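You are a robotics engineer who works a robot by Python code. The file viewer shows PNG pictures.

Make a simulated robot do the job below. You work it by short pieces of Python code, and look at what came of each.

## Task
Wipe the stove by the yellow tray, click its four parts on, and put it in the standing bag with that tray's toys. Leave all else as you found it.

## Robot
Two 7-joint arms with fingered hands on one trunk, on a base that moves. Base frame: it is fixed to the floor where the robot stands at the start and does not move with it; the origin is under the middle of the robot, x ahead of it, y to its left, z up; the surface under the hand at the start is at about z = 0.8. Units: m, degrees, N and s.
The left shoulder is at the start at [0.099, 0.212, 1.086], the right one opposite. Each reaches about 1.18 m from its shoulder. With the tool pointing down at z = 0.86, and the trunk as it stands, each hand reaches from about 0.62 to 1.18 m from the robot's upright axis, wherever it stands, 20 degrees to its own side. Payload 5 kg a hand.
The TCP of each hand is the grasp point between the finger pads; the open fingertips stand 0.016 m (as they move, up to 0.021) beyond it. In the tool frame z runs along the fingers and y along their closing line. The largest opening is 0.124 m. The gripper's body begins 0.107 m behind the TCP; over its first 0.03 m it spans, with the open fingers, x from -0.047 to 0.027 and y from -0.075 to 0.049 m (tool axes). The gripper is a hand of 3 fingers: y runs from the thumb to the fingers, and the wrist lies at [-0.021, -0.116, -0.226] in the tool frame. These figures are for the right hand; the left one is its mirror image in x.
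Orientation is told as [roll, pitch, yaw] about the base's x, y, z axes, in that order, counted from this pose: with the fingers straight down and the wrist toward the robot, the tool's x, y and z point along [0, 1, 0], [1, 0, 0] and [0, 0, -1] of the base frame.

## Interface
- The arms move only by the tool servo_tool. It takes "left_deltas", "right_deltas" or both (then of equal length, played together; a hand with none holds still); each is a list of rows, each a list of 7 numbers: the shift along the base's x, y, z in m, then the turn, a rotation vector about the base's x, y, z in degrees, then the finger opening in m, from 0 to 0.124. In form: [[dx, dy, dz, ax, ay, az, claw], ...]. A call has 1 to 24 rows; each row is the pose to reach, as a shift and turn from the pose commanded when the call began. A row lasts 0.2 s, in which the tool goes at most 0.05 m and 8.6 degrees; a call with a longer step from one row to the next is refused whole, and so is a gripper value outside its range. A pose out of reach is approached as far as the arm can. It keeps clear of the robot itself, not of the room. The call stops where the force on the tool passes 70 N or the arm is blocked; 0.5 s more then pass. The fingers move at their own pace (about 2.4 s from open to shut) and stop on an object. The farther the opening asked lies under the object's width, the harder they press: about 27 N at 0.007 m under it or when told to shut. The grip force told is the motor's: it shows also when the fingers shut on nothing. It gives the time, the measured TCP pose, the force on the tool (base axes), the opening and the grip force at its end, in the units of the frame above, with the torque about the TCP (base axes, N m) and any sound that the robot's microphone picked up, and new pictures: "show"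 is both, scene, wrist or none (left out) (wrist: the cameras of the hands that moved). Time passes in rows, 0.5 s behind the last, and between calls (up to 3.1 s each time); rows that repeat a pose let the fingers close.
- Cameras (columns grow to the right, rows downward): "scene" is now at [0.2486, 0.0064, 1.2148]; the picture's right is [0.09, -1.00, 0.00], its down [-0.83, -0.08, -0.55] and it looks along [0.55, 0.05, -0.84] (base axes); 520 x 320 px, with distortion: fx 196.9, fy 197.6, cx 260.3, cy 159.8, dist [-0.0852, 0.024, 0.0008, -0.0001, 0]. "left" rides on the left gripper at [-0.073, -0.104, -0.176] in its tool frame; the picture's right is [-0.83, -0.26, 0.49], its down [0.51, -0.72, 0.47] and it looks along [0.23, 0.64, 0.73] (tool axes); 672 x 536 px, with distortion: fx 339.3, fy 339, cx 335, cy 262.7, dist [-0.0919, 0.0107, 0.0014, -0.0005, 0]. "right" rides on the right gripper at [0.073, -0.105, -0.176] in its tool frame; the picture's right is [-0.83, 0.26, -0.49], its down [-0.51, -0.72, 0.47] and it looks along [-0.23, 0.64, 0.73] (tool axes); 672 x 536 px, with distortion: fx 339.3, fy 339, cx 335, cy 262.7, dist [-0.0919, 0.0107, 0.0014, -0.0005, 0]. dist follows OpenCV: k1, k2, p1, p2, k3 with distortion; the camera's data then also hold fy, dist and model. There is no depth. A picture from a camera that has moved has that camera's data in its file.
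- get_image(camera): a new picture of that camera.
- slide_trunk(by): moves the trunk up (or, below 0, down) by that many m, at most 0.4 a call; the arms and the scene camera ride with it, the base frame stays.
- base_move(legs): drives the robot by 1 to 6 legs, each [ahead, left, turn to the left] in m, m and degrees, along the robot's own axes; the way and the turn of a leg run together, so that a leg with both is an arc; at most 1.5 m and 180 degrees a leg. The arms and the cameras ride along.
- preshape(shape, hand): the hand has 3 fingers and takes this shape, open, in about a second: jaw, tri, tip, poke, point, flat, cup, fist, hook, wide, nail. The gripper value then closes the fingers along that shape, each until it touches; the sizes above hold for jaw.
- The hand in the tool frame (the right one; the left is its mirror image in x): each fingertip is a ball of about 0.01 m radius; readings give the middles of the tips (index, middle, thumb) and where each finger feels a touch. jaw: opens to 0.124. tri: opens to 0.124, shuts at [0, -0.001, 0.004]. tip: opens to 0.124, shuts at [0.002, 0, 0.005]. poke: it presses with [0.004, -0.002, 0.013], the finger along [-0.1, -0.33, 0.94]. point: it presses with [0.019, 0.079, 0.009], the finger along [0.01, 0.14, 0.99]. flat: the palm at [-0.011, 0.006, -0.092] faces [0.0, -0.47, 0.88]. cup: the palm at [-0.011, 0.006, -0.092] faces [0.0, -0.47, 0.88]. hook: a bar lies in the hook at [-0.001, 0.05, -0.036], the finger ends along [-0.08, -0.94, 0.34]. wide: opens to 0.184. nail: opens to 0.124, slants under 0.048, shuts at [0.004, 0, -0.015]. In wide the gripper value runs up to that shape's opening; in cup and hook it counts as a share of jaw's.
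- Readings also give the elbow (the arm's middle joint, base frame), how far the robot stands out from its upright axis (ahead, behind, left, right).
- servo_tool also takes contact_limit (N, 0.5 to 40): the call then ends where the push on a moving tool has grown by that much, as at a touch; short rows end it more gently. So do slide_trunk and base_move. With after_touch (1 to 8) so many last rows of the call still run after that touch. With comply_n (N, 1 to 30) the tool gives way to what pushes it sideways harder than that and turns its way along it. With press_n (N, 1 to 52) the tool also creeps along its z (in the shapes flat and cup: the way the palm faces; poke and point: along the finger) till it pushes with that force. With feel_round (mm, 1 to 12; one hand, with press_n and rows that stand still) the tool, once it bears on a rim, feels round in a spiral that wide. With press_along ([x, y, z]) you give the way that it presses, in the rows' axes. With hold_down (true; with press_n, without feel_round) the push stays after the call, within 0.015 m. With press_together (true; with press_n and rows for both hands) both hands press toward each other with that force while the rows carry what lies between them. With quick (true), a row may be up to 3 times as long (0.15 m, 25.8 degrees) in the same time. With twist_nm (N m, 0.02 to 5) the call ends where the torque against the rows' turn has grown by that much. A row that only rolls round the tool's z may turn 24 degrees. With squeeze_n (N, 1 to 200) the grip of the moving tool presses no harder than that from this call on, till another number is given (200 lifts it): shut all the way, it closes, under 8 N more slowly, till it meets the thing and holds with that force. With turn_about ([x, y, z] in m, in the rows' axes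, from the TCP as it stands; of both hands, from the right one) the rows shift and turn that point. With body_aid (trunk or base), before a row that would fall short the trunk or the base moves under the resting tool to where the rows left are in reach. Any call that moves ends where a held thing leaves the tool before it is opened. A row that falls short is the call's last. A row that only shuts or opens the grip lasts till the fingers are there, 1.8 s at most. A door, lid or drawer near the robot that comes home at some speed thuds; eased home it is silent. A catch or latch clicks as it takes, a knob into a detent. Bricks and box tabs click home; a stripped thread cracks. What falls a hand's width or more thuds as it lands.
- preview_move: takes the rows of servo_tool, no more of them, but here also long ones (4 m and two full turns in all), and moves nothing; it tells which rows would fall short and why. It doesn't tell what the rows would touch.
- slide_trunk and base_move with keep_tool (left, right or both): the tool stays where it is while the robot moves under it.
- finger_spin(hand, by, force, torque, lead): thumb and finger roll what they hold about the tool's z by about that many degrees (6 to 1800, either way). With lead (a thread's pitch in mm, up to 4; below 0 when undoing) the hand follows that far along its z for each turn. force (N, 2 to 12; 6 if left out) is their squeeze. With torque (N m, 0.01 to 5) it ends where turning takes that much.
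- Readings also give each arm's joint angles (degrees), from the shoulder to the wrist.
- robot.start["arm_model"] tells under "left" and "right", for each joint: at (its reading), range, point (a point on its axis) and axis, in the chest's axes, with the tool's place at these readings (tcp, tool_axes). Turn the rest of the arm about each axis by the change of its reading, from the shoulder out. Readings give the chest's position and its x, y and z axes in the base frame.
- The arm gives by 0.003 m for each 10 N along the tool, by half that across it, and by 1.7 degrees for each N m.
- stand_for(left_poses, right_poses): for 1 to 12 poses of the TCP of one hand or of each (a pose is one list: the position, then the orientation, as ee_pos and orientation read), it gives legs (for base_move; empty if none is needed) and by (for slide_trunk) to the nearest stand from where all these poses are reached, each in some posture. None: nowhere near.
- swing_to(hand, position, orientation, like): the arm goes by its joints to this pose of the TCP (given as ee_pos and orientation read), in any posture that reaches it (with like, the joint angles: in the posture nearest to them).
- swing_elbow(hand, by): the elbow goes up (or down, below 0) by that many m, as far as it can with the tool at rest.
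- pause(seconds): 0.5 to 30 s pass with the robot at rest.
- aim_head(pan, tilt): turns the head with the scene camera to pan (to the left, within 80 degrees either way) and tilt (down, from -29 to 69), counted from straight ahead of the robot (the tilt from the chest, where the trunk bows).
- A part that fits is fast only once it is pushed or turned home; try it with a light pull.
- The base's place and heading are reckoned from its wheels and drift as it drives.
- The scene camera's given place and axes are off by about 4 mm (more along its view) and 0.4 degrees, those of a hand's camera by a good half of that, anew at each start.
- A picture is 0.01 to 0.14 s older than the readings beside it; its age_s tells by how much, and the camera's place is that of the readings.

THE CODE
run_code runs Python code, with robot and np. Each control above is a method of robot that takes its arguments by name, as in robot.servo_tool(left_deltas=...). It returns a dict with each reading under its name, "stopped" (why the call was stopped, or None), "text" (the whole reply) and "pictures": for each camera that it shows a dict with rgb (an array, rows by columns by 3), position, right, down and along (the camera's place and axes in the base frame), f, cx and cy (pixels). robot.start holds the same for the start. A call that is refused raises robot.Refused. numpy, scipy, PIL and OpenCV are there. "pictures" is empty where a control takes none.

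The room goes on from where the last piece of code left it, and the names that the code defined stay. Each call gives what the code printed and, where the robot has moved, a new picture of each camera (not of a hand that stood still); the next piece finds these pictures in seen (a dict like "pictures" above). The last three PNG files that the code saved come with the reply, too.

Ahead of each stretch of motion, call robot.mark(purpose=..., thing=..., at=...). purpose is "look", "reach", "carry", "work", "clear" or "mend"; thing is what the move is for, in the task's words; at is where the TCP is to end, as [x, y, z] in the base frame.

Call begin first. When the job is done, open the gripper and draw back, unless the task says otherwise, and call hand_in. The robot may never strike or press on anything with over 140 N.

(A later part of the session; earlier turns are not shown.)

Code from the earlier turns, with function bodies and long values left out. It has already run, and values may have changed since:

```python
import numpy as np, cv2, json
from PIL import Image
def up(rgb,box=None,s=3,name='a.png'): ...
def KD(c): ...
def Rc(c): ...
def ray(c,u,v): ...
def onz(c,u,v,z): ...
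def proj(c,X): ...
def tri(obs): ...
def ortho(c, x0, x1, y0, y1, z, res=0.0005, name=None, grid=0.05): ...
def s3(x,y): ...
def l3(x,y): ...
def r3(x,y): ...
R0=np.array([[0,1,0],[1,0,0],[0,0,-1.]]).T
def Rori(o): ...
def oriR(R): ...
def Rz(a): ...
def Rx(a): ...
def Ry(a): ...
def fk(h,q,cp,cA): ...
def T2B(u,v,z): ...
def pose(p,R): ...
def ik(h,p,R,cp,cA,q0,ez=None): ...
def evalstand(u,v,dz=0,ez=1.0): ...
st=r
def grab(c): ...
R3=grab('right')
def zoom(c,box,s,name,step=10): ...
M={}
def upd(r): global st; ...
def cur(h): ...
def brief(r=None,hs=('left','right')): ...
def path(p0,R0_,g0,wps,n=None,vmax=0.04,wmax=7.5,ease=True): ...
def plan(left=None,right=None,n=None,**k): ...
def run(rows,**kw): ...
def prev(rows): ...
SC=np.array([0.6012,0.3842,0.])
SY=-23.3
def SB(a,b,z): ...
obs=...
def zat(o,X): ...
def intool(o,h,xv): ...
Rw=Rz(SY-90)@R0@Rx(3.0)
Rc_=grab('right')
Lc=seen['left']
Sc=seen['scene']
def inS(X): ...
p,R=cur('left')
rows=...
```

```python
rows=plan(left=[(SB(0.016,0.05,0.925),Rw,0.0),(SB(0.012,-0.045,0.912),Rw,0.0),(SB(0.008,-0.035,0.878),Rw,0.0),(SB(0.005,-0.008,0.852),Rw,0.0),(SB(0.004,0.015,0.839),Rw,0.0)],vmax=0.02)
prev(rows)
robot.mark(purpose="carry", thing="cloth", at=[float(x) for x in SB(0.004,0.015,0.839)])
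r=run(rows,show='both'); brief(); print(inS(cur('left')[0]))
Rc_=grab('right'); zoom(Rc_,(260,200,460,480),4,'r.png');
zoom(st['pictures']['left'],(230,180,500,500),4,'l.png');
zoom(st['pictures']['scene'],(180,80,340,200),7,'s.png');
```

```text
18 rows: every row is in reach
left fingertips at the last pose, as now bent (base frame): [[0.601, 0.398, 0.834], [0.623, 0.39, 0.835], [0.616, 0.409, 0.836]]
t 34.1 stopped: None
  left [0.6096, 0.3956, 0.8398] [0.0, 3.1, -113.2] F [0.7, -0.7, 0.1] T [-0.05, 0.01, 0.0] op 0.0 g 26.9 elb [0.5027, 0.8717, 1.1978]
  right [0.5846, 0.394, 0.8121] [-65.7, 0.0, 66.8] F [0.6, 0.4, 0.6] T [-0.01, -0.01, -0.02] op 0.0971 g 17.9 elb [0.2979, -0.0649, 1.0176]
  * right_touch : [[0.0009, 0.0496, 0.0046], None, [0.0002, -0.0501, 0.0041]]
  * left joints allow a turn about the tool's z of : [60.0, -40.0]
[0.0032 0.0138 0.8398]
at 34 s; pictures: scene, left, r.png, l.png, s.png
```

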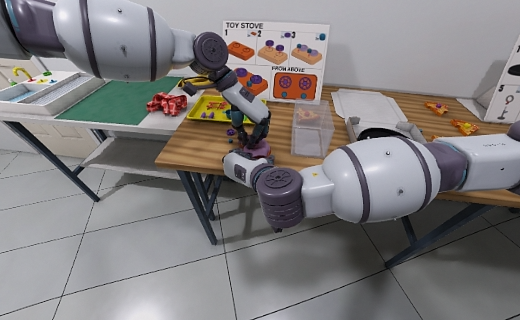

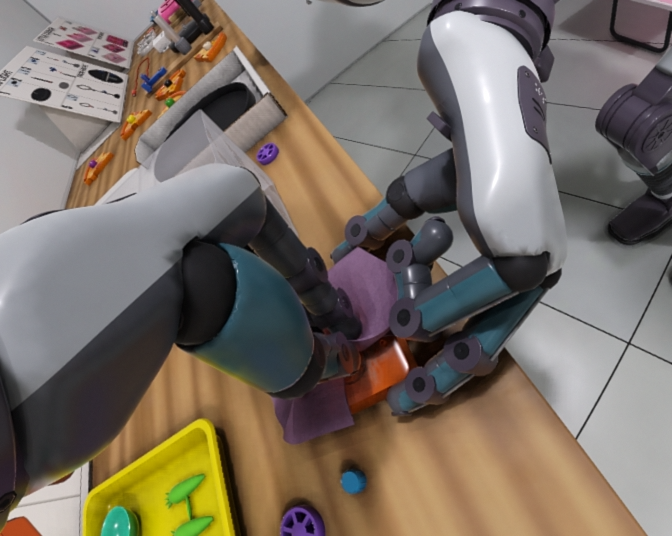

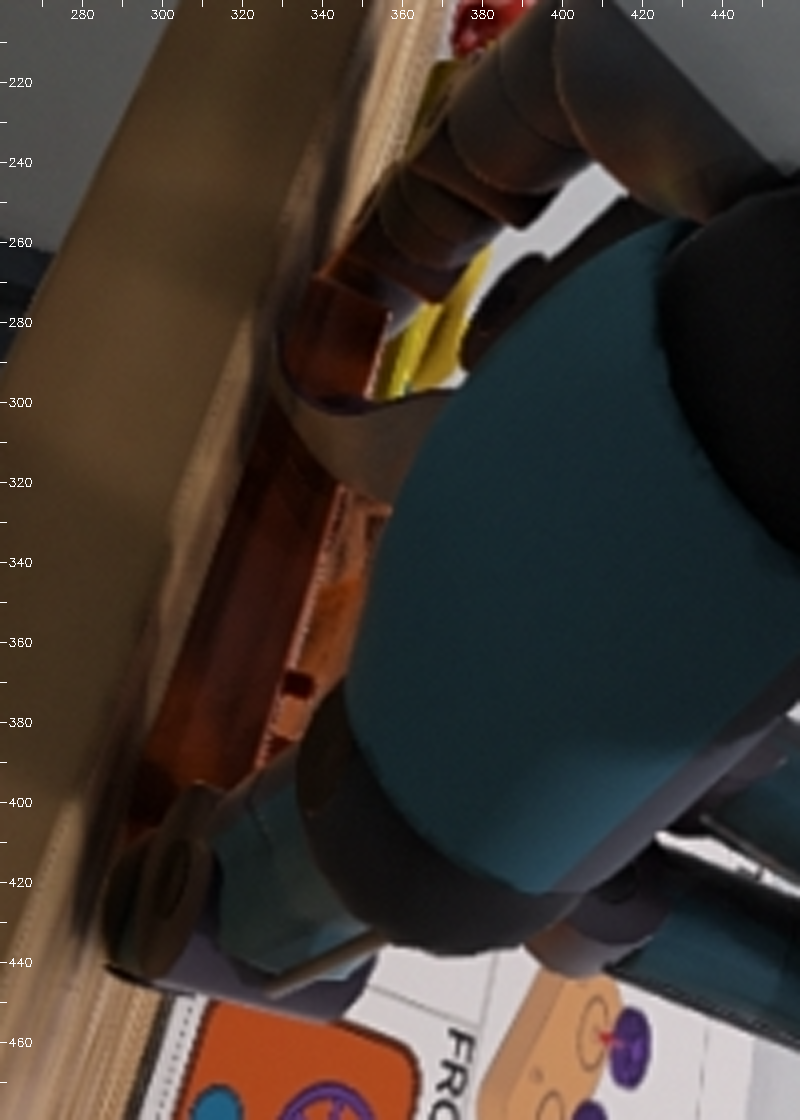

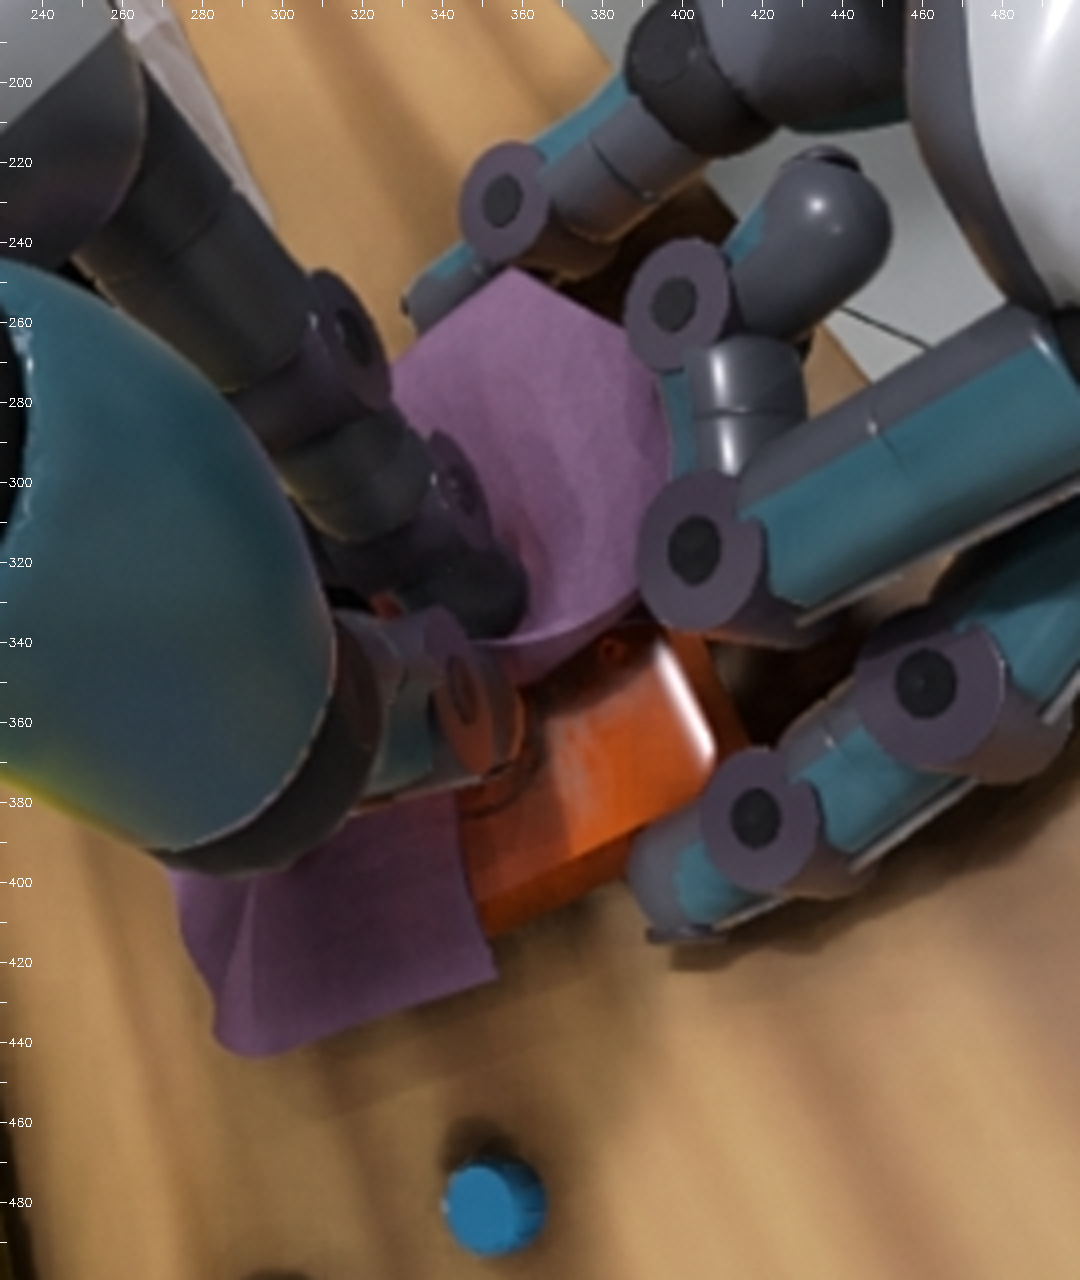

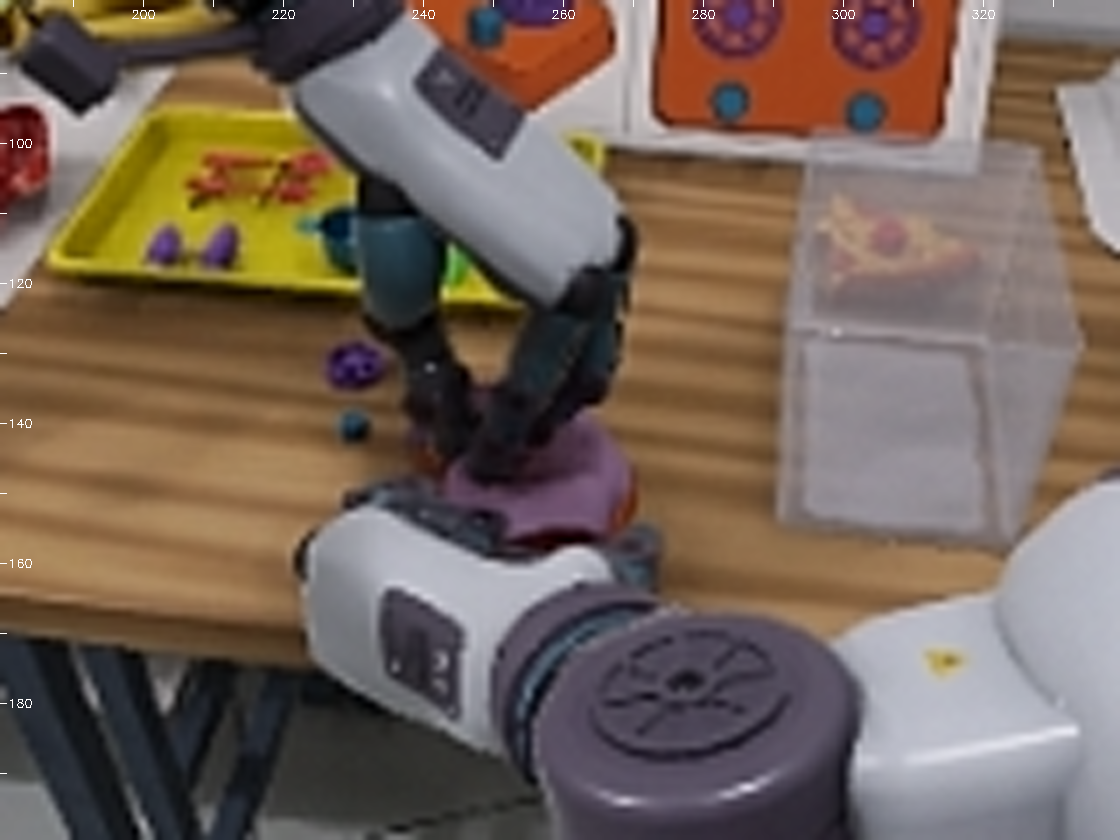

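```python
L6=st['pictures']['left']
print('KL',inS(onz(L6,381.3,341.3,0.8168)),'knob1',onz(L6,350.3,481.3,0.8085),M['knob1'])
for n in obs: print(n,inS(tri(obs[n])[0]))
p,R=cur('left')
print('idx tip px',proj(L6,p+R@np.array(st['left_fingertips'][0])))
# right hand's curled knuckle: outer face centre
pR,RR=cur('right')
for px in[(403,317),(398,254)]:
    X=intool((L6,*px),'right',-0.026); print(X,inS(pR+RR@X))
X=intool((L6,388,320),'right',-0.026); print('edge',inS(pR+RR@X))
Rwp=Rz(SY)@Ry(3.5)@Rz(-90)@R0@Rx(17)
ft=np.array(st['left_fingertips'])
print((Rz(-SY)@Rwp@ft.T).T, Rz(-SY)@Rwp@np.array([-0.0044,-0.0208,0.0167]))
off=Rz(-SY)@Rwp@ft[0]
def tcp_for(a,b,z): return SB(a-off[0],b-off[1],z-off[2])
rows=plan(left=[(tcp_for(-0.008,0.004,0.8275),Rwp,0.0)],n=4)
prev(rows)
for a,b in[(-0.016,0.008),(-0.014,-0.036),(-0.012,0.035)]:
    prev(plan(left=[(tcp_for(-0.008,0.004,0.8275),Rwp,0.0),(tcp_for(a,b,0.823),Rwp,0.0)]))
```

```text
KL [-0.0179  0.0241  0.8168] knob1 [0.6696 0.4541 0.8085] [0.6666 0.4515 0.8088]
pegBL [0.0091 0.023  0.8181]
pegBR [ 0.01   -0.0226  0.8174]
pegKL [-0.0189  0.023   0.8175]
pegKR [-0.0188 -0.0229  0.8176]
idx tip px [[348.3884 325.7189]]
[-0.026   0.0296 -0.0378] [-0.0429  0.032   0.8514]
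[-0.026  -0.0028 -0.0534] [-0.0571 -0.0004  0.8578]
edge [-0.0339  0.0274  0.8473]
[[-0.0099 -0.0006 -0.0051]
 [ 0.0137  0.0009 -0.0044]
 [ 0.0002  0.0145 -0.0001]] [-0.005   0.0248 -0.0096]
4 rows: every row is in reach
left fingertips at the last pose, as now bent (base frame): [[0.597, 0.391, 0.827], [0.619, 0.383, 0.828], [0.611, 0.401, 0.833]]
5 rows: every row is in reach
left fingertips at the last pose, as now bent (base frame): [[0.591, 0.398, 0.823], [0.613, 0.39, 0.823], [0.605, 0.408, 0.828]]
5 rows: every row is in reach
left fingertips at the last pose, as now bent (base frame): [[0.575, 0.357, 0.823], [0.597, 0.349, 0.823], [0.59, 0.367, 0.828]]
5 rows: every row is in reach
left fingertips at the last pose, as now bent (base frame): [[0.605, 0.421, 0.823], [0.627, 0.414, 0.823], [0.62, 0.431, 0.828]]
at 34 s; pictures: scene
```

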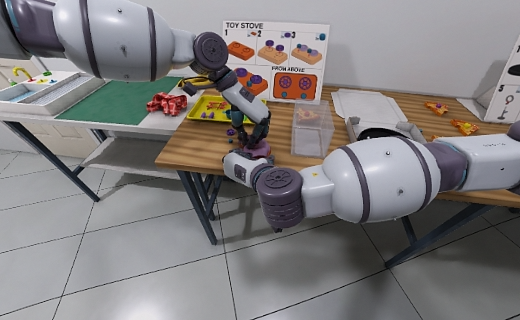

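```python
robot.mark(purpose="work", thing="stove (wipe with the cloth)", at=[float(x) for x in tcp_for(-0.006,0.002,0.824)])
rows=plan(left=[(tcp_for(-0.006,0.002,0.8275),Rwp,0.0)],n=4)
r=run(rows); brief(hs=('left',))
def wipe(pts,step=0.007,N=4,**k):
    p,R=cur('left'); s=inS(p)+off; P0=s[:2]
    Q=np.array([P0]+list(pts),float); rows=[]
    for i in range(len(Q)-1):
        n=max(1,int(np.ceil(np.linalg.norm(Q[i+1]-Q[i])/step)))
        for j in range(1,n+1):
            q=Q[i]+(Q[i+1]-Q[i])*j/n-P0; d=Rz(SY)@np.r_[q,0]
            rows.append([float(d[0]),float(d[1]),0,0,0,0,0.0])
    print(len(rows),'rows'); assert len(rows)<=24
    r=run({'left_deltas':rows},press_n=N,press_along=[0,0,-1],**k); brief()
    print('index at',inS(cur('left')[0])+off)
    return r
r=run({'left_deltas':[[0,0,0,0,0,0,0.0]]*3},press_n=4,press_along=[0,0,-1]); brief(hs=('left',)); print('index at',inS(cur('left')[0])+off)
r=wipe([(-0.017,0.008),(-0.017,-0.009),(-0.010,-0.009),(-0.010,0.009),(-0.003,0.009),(-0.003,-0.009),(-0.017,-0.004),(-0.017,0.004),(-0.002,0.0)],show='both')
zoom(st['pictures']['left'],(230,180,500,500),4,'l.png');
zoom(st['pictures']['scene'],(180,80,340,200),7,'s.png');
```

```text
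t 35.4 stopped: None
  left [0.6067, 0.3849, 0.8333] [-3.4, 17.3, -114.4] F [-0.4, -0.5, -0.1] T [0.01, 0.03, 0.0] op 0.0 g 27.3 elb [0.5193, 0.8104, 1.2167]
  * right_touch : [[0.0001, 0.0502, 0.0039], None, [0.0003, -0.0501, 0.0041]]
  * left joints allow a turn about the tool's z of : [30.0, -110.0]
t 36.2 stopped: None
  left [0.6064, 0.3849, 0.8307] [-3.3, 17.2, -114.3] F [-1.0, -0.9, 4.9] T [0.03, 0.01, -0.02] op 0.0 g 27.1 elb [0.5193, 0.8104, 1.2167]
  * left_mean force : [-0.18, 0.02, 1.98]
  * right_mean force : [0.33, 0.43, 0.11]
  * right_touch : [[0.0014, 0.0502, 0.0036], None, [0.0006, -0.0502, 0.0034]]
  * left joints allow a turn about the tool's z of : [30.0, -110.0]
index at [-0.0054  0.0021  0.8256]
22 rows
t 41.0 stopped: None
  left [0.6082, 0.3815, 0.8316] [-3.4, 17.2, -114.3] F [-1.1, -0.2, 5.1] T [0.02, 0.05, 0.03] op 0.0 g 27.3 elb [0.5217, 0.8062, 1.215]
  right [0.5845, 0.394, 0.8121] [-65.8, 0.0, 66.9] F [-0.6, 0.8, 0.8] T [0.07, -0.02, 0.02] op 0.0965 g 18.0 elb [0.2923, -0.0663, 1.0191]
  * left_touch : [[-0.004, 0.0061, 0.015], None, None]
  * right_touch : [[0.0013, 0.0498, 0.0039], None, [-0.0007, -0.0499, 0.004]]
  * left joints allow a turn about the tool's z of : [30.0, -110.0]
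index at [-0.0024 -0.0003  0.8265]
at 41 s; pictures: scene, left, l.png, s.png
```

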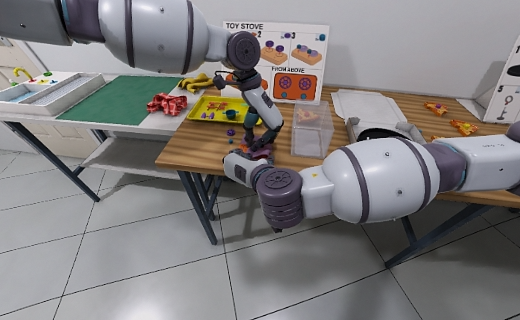

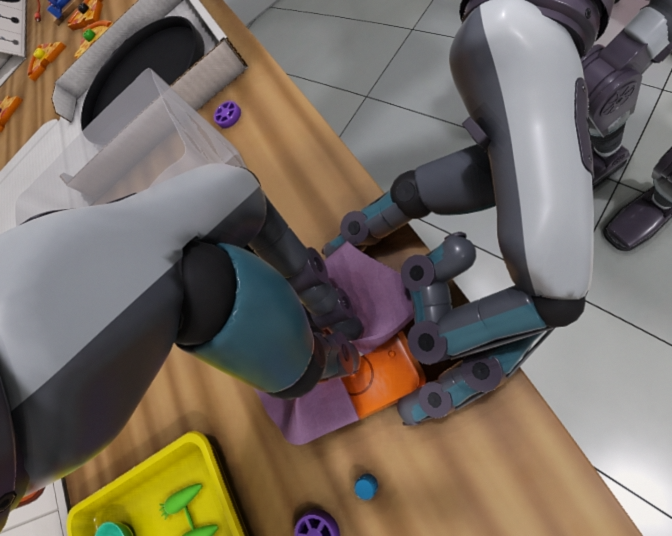

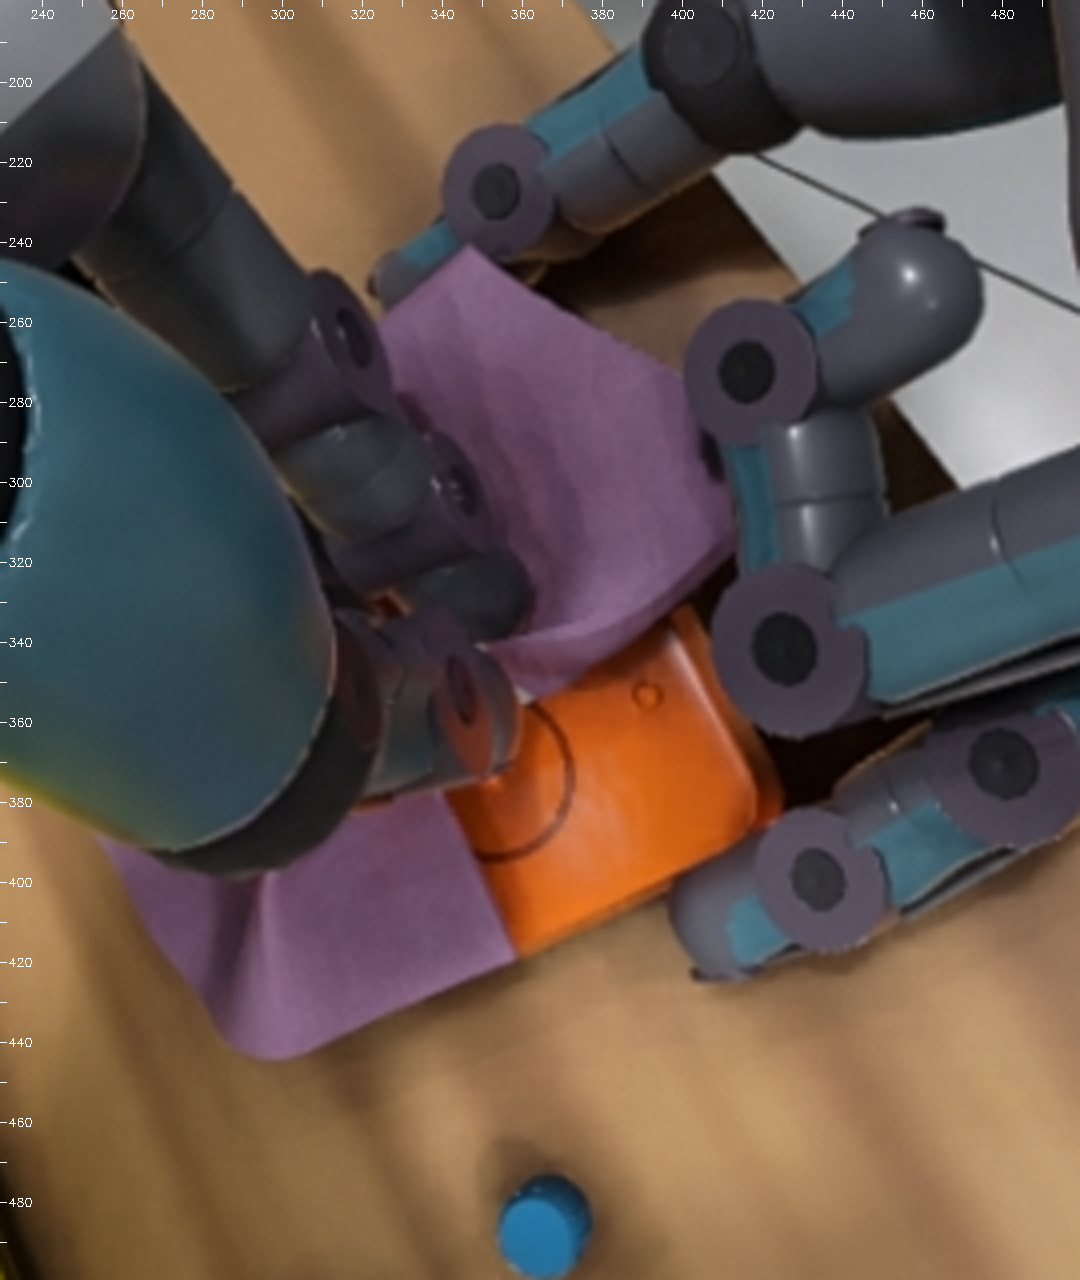

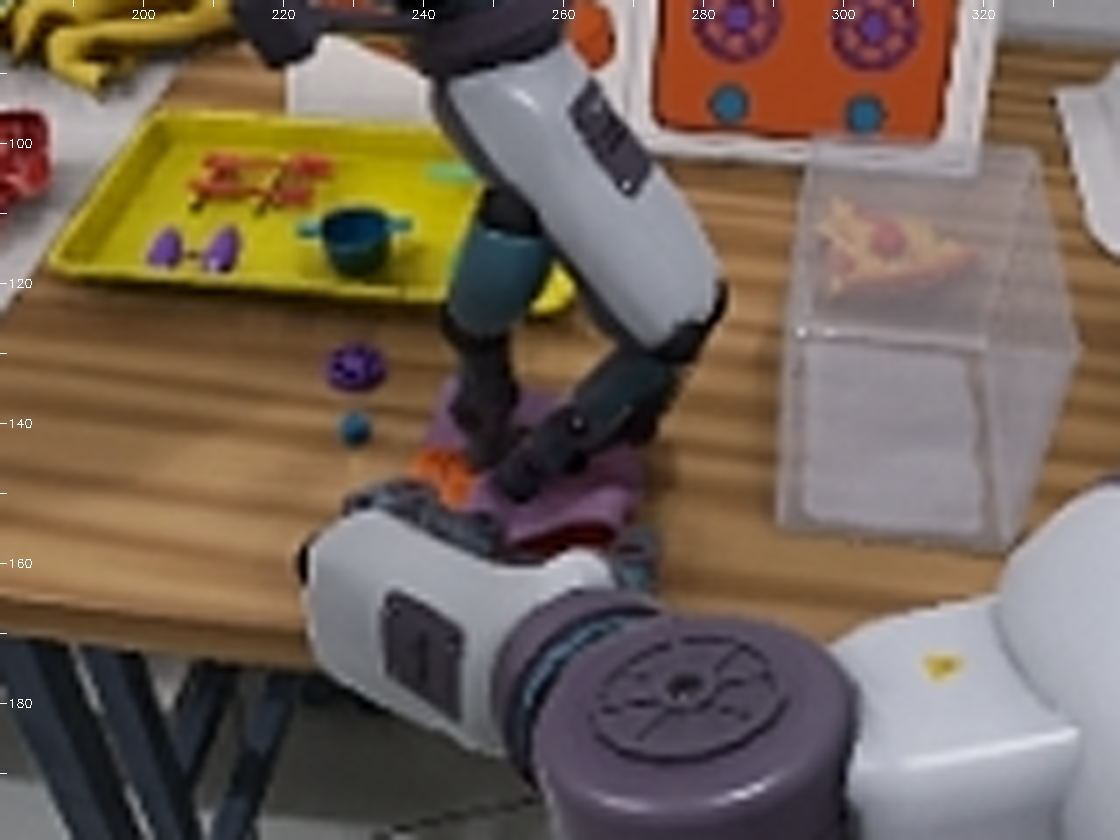

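```python
r=wipe([(-0.0025,-0.012),(-0.0025,-0.034),(-0.013,-0.037),(-0.002,-0.039)],step=0.006,show='both')
zoom(st['pictures']['left'],(230,180,500,500),4,'l.png');
zoom(st['pictures']['scene'],(180,80,340,200),7,'s.png');
```

```text
10 rows
t 43.5 stopped: None
  left [0.5931, 0.3454, 0.8309] [-3.4, 17.2, -114.3] F [-0.4, 0.1, 3.6] T [0.04, -0.01, -0.01] op 0.0 g 27.3 elb [0.5269, 0.7782, 1.2242]
  right [0.5847, 0.3939, 0.8122] [-65.8, 0.1, 66.9] F [1.1, -0.7, -1.0] T [0.04, -0.04, 0.02] op 0.0963 g 18.2 elb [0.2923, -0.0663, 1.0191]
  * right_touch : [[0.0019, 0.0485, 0.0055], None, [0.0005, -0.0506, 0.0052]]
  * left joints allow a turn about the tool's z of : [10.0, -90.0]
index at [-0.002  -0.0394  0.8258]
at 44 s; pictures: scene, left, l.png, s.png
```

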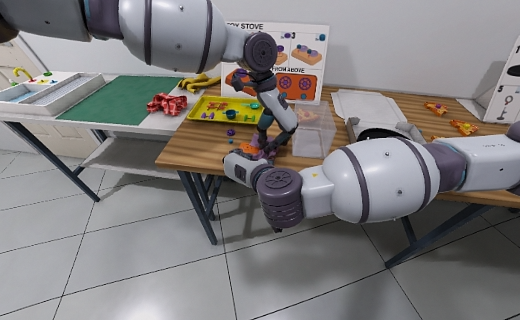

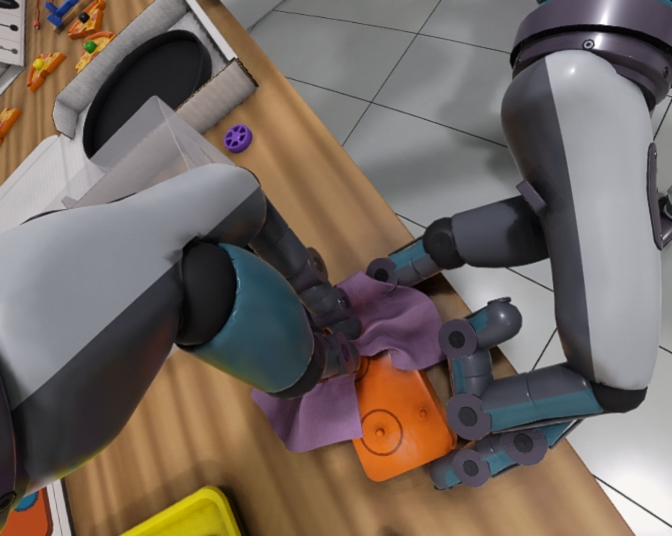

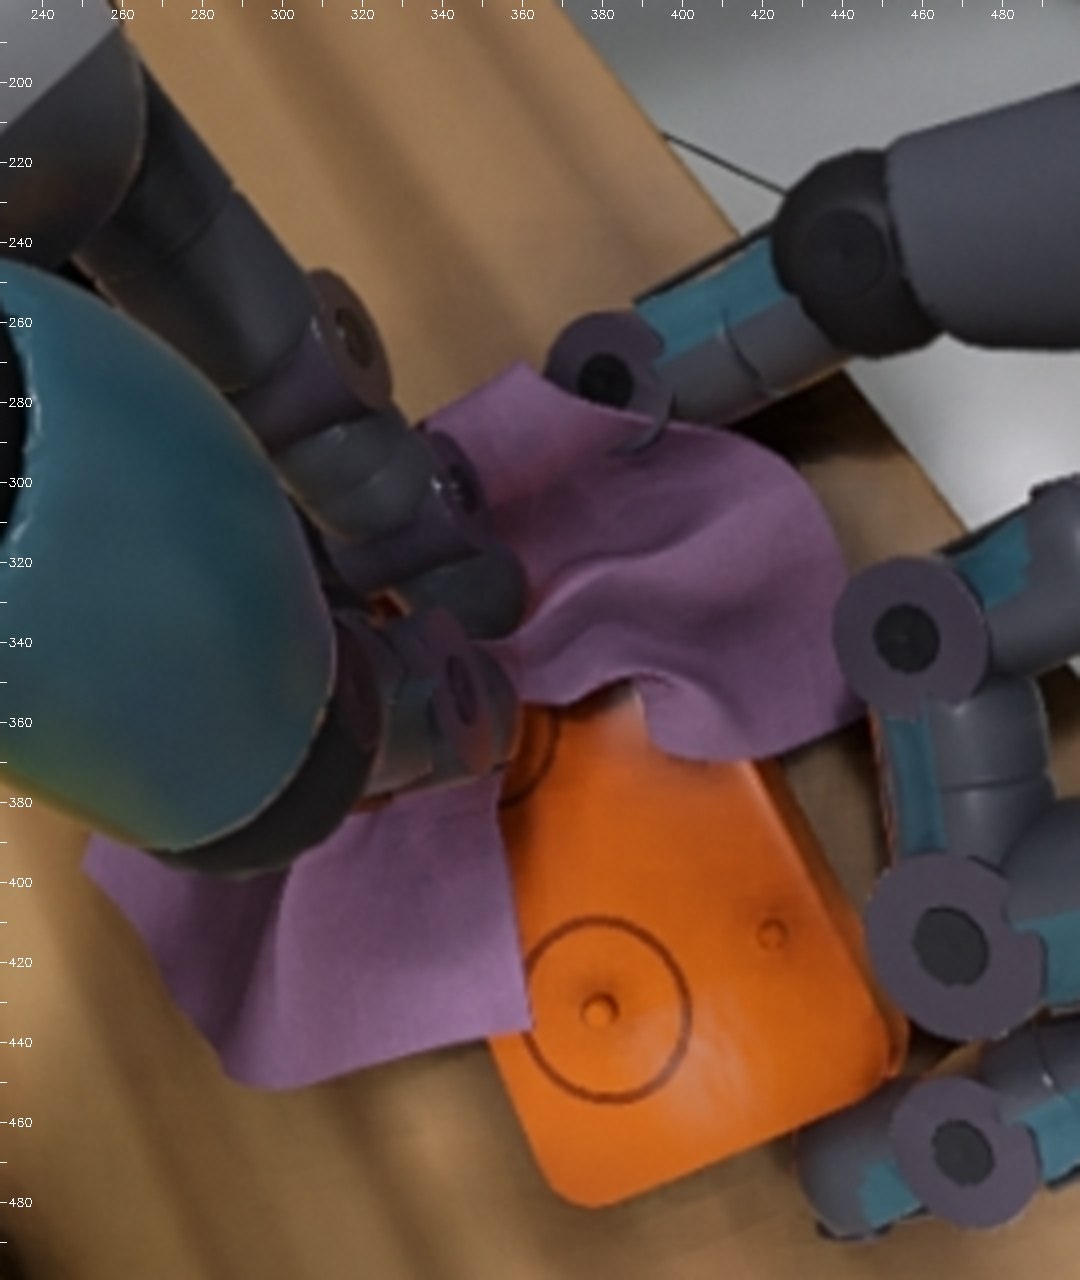

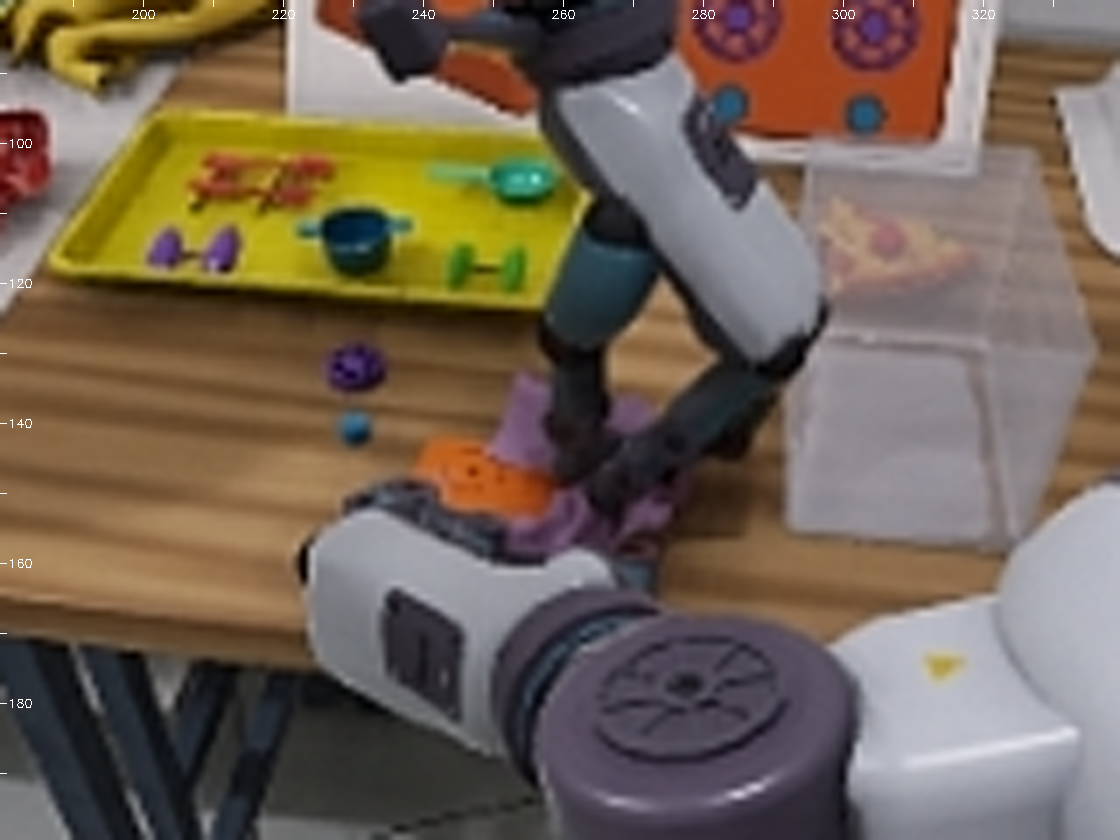

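```python
r=wipe([(-0.012,-0.035),(-0.003,-0.032),(-0.004,-0.024),(-0.005,-0.013),(-0.016,-0.011),(-0.004,-0.011),(-0.0025,0.012),(-0.0025,0.034),(-0.010,0.037),(-0.002,0.038),(-0.0025,0.025)],step=0.008,show='both')
zoom(st['pictures']['left'],(230,180,500,500),4,'l.png');
zoom(st['pictures']['scene'],(180,80,340,200),7,'s.png');
```

```text
24 rows
t 48.7 stopped: None
  left [0.6185, 0.4057, 0.8312] [-3.3, 17.3, -114.1] F [1.4, 1.0, 3.4] T [0.03, -0.02, 0.01] op 0.0 g 26.1 elb [0.5149, 0.826, 1.2145]
  right [0.5844, 0.3937, 0.8121] [-65.8, 0.1, 66.7] F [-1.3, -0.5, 0.8] T [0.08, 0.0, -0.05] op 0.0955 g 18.4 elb [0.2923, -0.0663, 1.0191]
  * right_touch : [[0.0004, 0.0505, 0.0038], None, [-0.0007, -0.0489, 0.0041]]
  * left joints allow a turn about the tool's z of : [40.0, -120.0]
index at [-0.0025  0.026   0.8261]
at 49 s; pictures: scene, left, l.png, s.png
```

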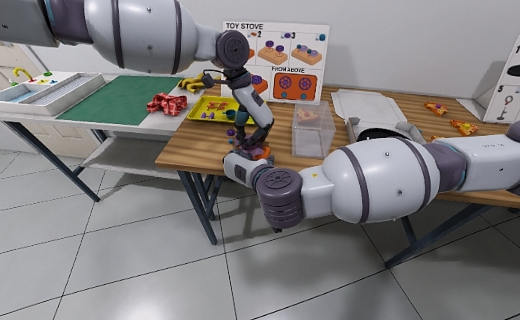

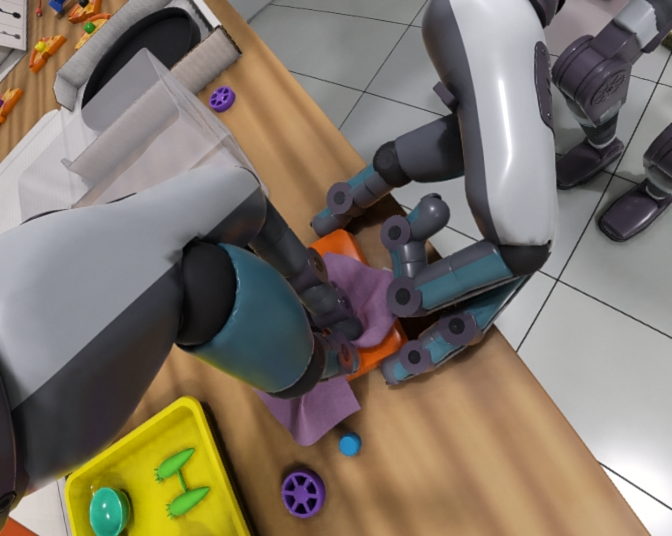

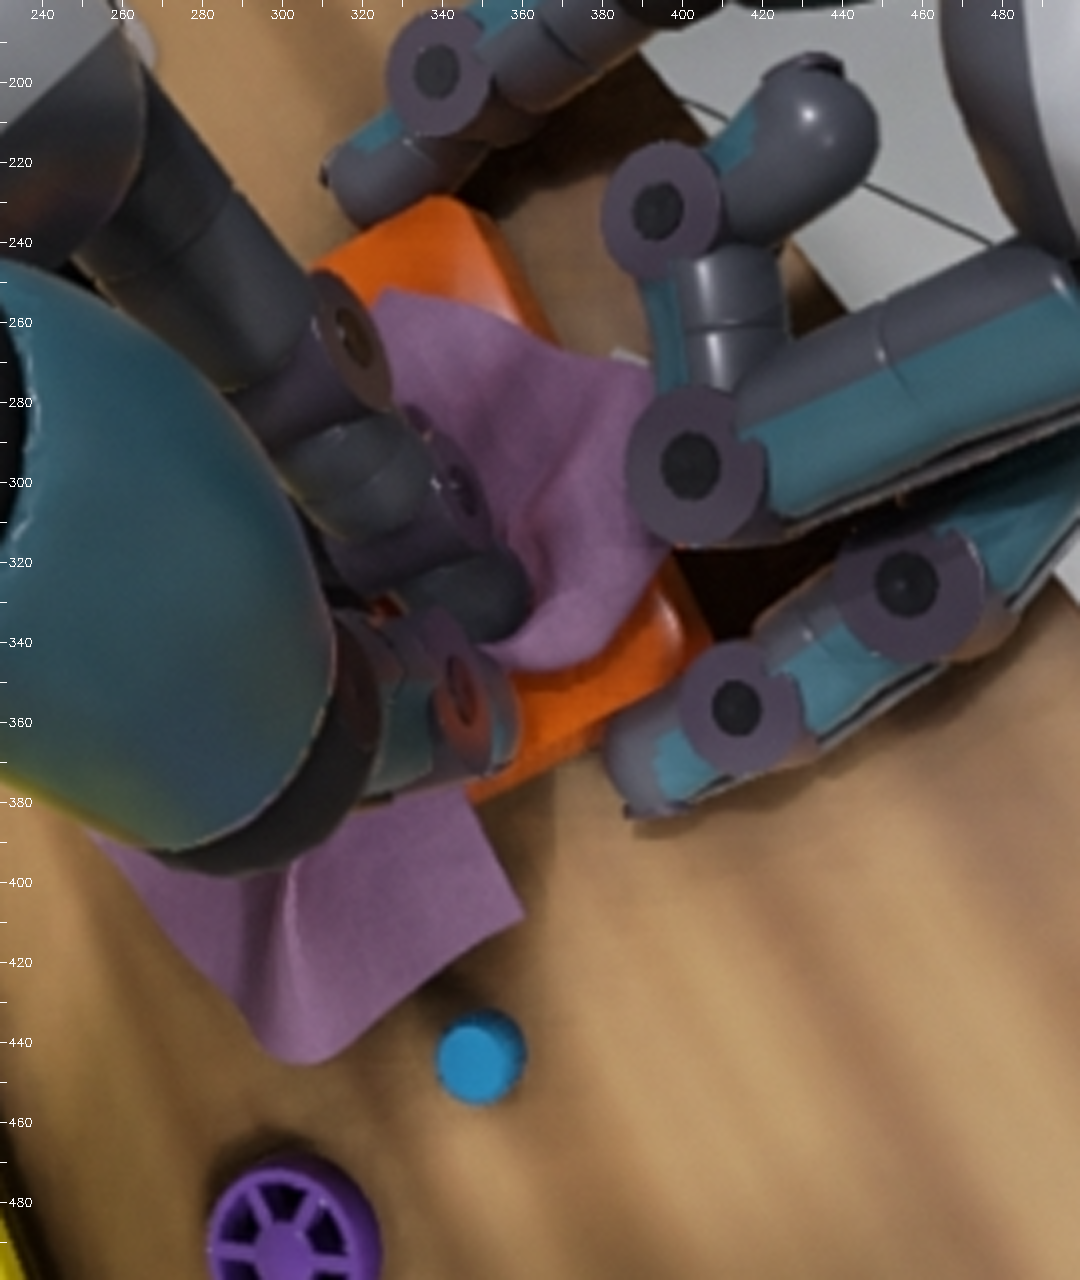

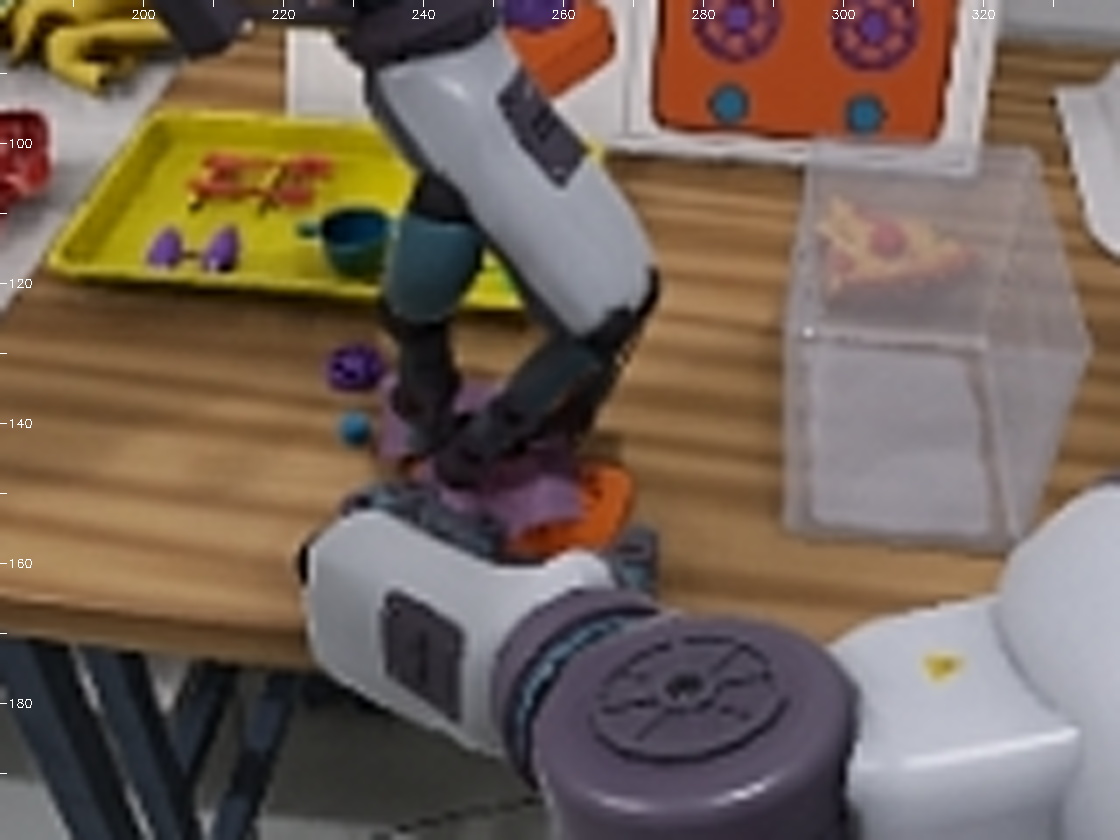

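```python
def camtool(h,c,p,R): return R.T@(np.array(c['position'])-p), R.T@Rc(c)
CT={'left':camtool('left',st['pictures']['left'],*cur('left')),'right':camtool('right',grab('right'),*cur('right'))}
print(CT)
def vcam(h,p,R):
    c=dict(L6); t,Q=CT[h]; c['position']=p+R@t; A=R@Q; c['right'],c['down'],c['along']=A.T; return c
corn=np.array([SB(a,b,0.814) for a in(-.029,.029) for b in(-.047,.047)])
Rv=Rz(SY-90)@R0@Rx(12)
pv_=SB(0.05,0.07,0.925)
print(proj(vcam('left',pv_,Rv),corn))
p,R=cur('left')
robot.mark(purpose="carry", thing="cloth", at=[float(x) for x in pv_])
rows=plan(left=[(p+Rz(SY)@np.array([0.008,0,0.045]),R,0.0),(SB(0.028,0.035,0.915),Rv,0.0),(pv_,Rv,0.0)],vmax=0.022)
r=run(rows,show='both'); brief()
L7=st['pictures']['left']
zoom(L7,(280,200,480,420),5,'l.png');
zoom(st['pictures']['scene'],(180,80,340,200),7,'s.png');
```

```text
{'left': (array([-0.0729, -0.1039, -0.1757]), array([[-0.829 ,  0.5092,  0.2315],
       [-0.2623, -0.7194,  0.6431],
       [ 0.4939,  0.4723,  0.73  ]])), 'right': (array([ 0.0739, -0.104 , -0.1767]), array([[-0.8296, -0.5079, -0.2322],
       [ 0.2617, -0.7207,  0.642 ],
       [-0.4932,  0.4718,  0.7308]]))}
[[403.7539 209.7826]
 [451.5933 286.6992]
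 [355.911  239.4653]
 [395.3309 317.6933]]
t 51.1 stopped: None
  left [0.6761, 0.4292, 0.9236] [-0.5, 11.6, -113.6] F [0.4, -0.6, 0.5] T [-0.03, 0.02, 0.0] op 0.0 g 27.0 elb [0.4989, 0.8578, 1.2252]
  right [0.5846, 0.3941, 0.8121] [-65.8, 0.1, 66.9] F [0.3, 0.2, 0.1] T [0.01, -0.04, 0.0] op 0.0955 g 17.8 elb [0.2923, -0.0663, 1.0191]
  * right_touch : [[0.0008, 0.0509, 0.0044], None, [-0.0001, -0.0487, 0.005]]
  * left joints allow a turn about the tool's z of : [50.0, -150.0]
at 52 s; pictures: scene, left, l.png, s.png
```

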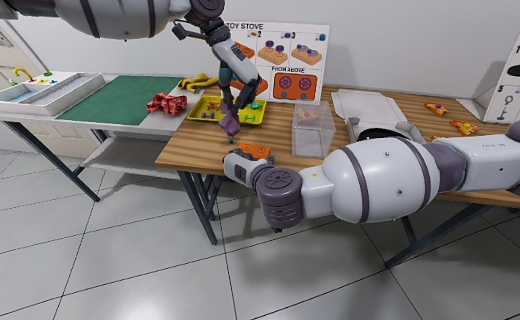

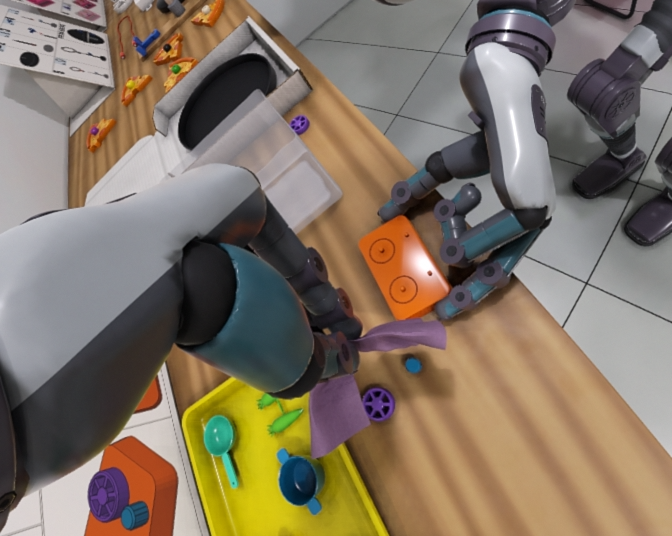

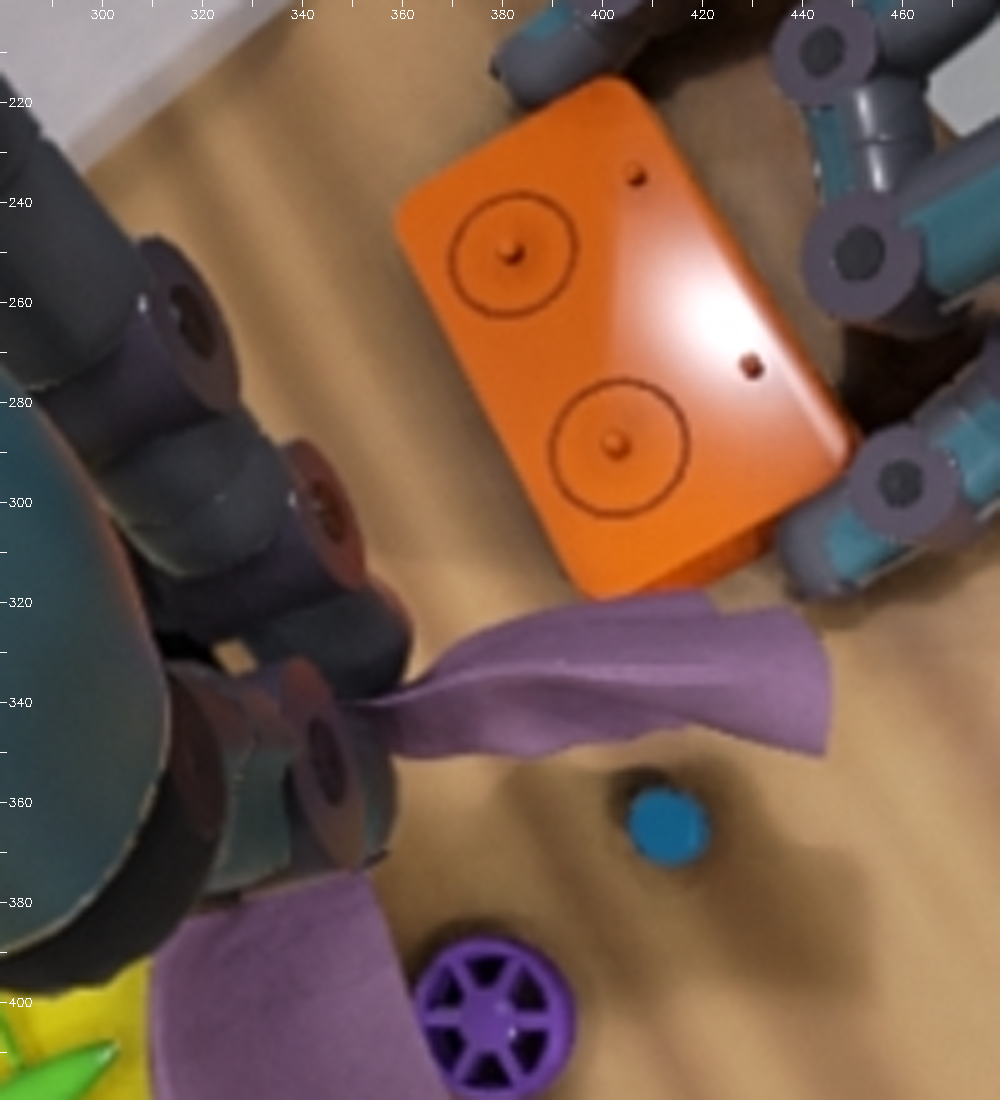

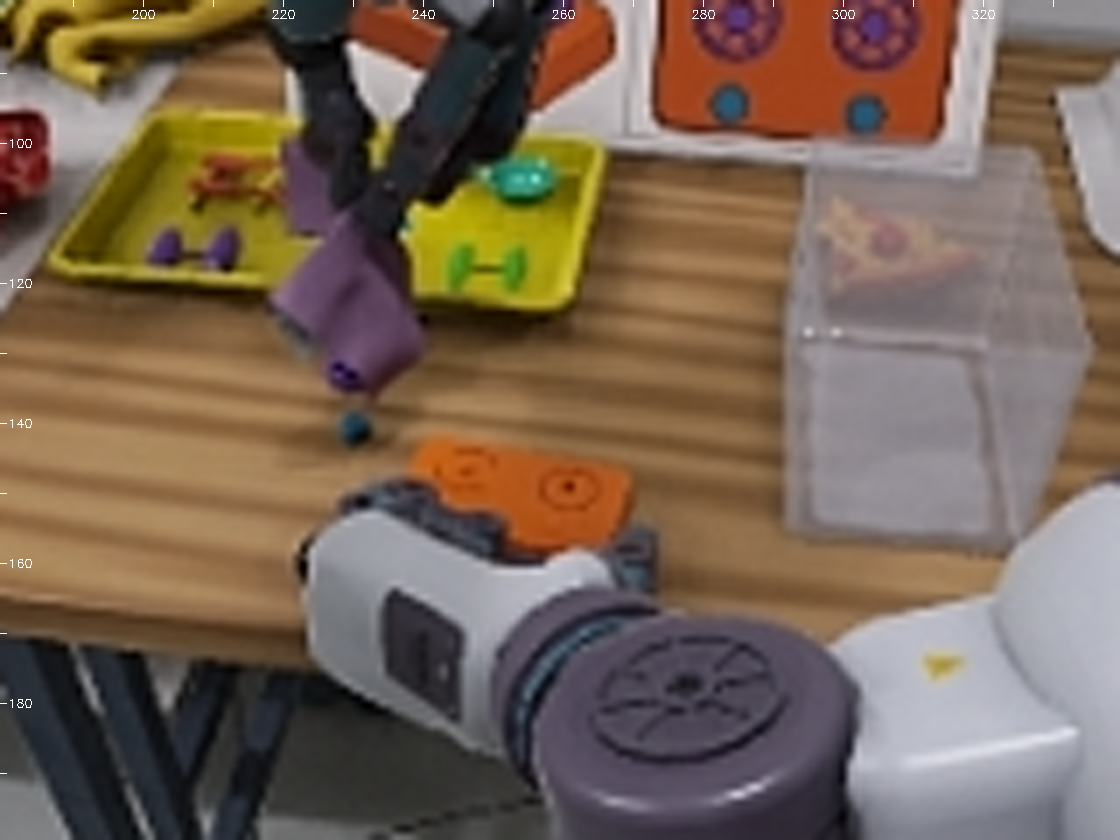

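```python
def orthoS(c,z,a0=-0.04,a1=0.04,b0=-0.058,b1=0.058,res=0.0002):
    A,B=np.meshgrid(np.arange(a1,a0,-res),np.arange(b1,b0,-res),indexing='ij')
    X=SC+(Rz(SY)@np.stack([A.ravel(),B.ravel(),np.zeros(A.size)])).T+[0,0,z]
    uv=proj(c,X).astype(np.float32)
    return cv2.remap(c['rgb'],uv[:,0].reshape(A.shape),uv[:,1].reshape(A.shape),cv2.INTER_CUBIC)
def avg(cam,n=4):
    cs=[grab(cam) for _ in range(n)]; c=dict(cs[-1]); c['rgb']=np.mean([x['rgb'] for x in cs],0).round().astype(np.uint8); return c
L7=avg('left'); S7=avg('scene')
ims=[orthoS(c,0.814) for c in (R3,L7,S7)]
def enh(im):
    f=im.astype(float); q=f[...,2]/(f[...,0]+1); return cv2.cvtColor(np.clip(q*500,0,255).astype(np.uint8),cv2.COLOR_GRAY2RGB)
Image.fromarray(np.vstack([np.hstack([i,enh(i)]) for i in ims])).save('s.png')
```

```text
at 61 s; pictures: s.png
```

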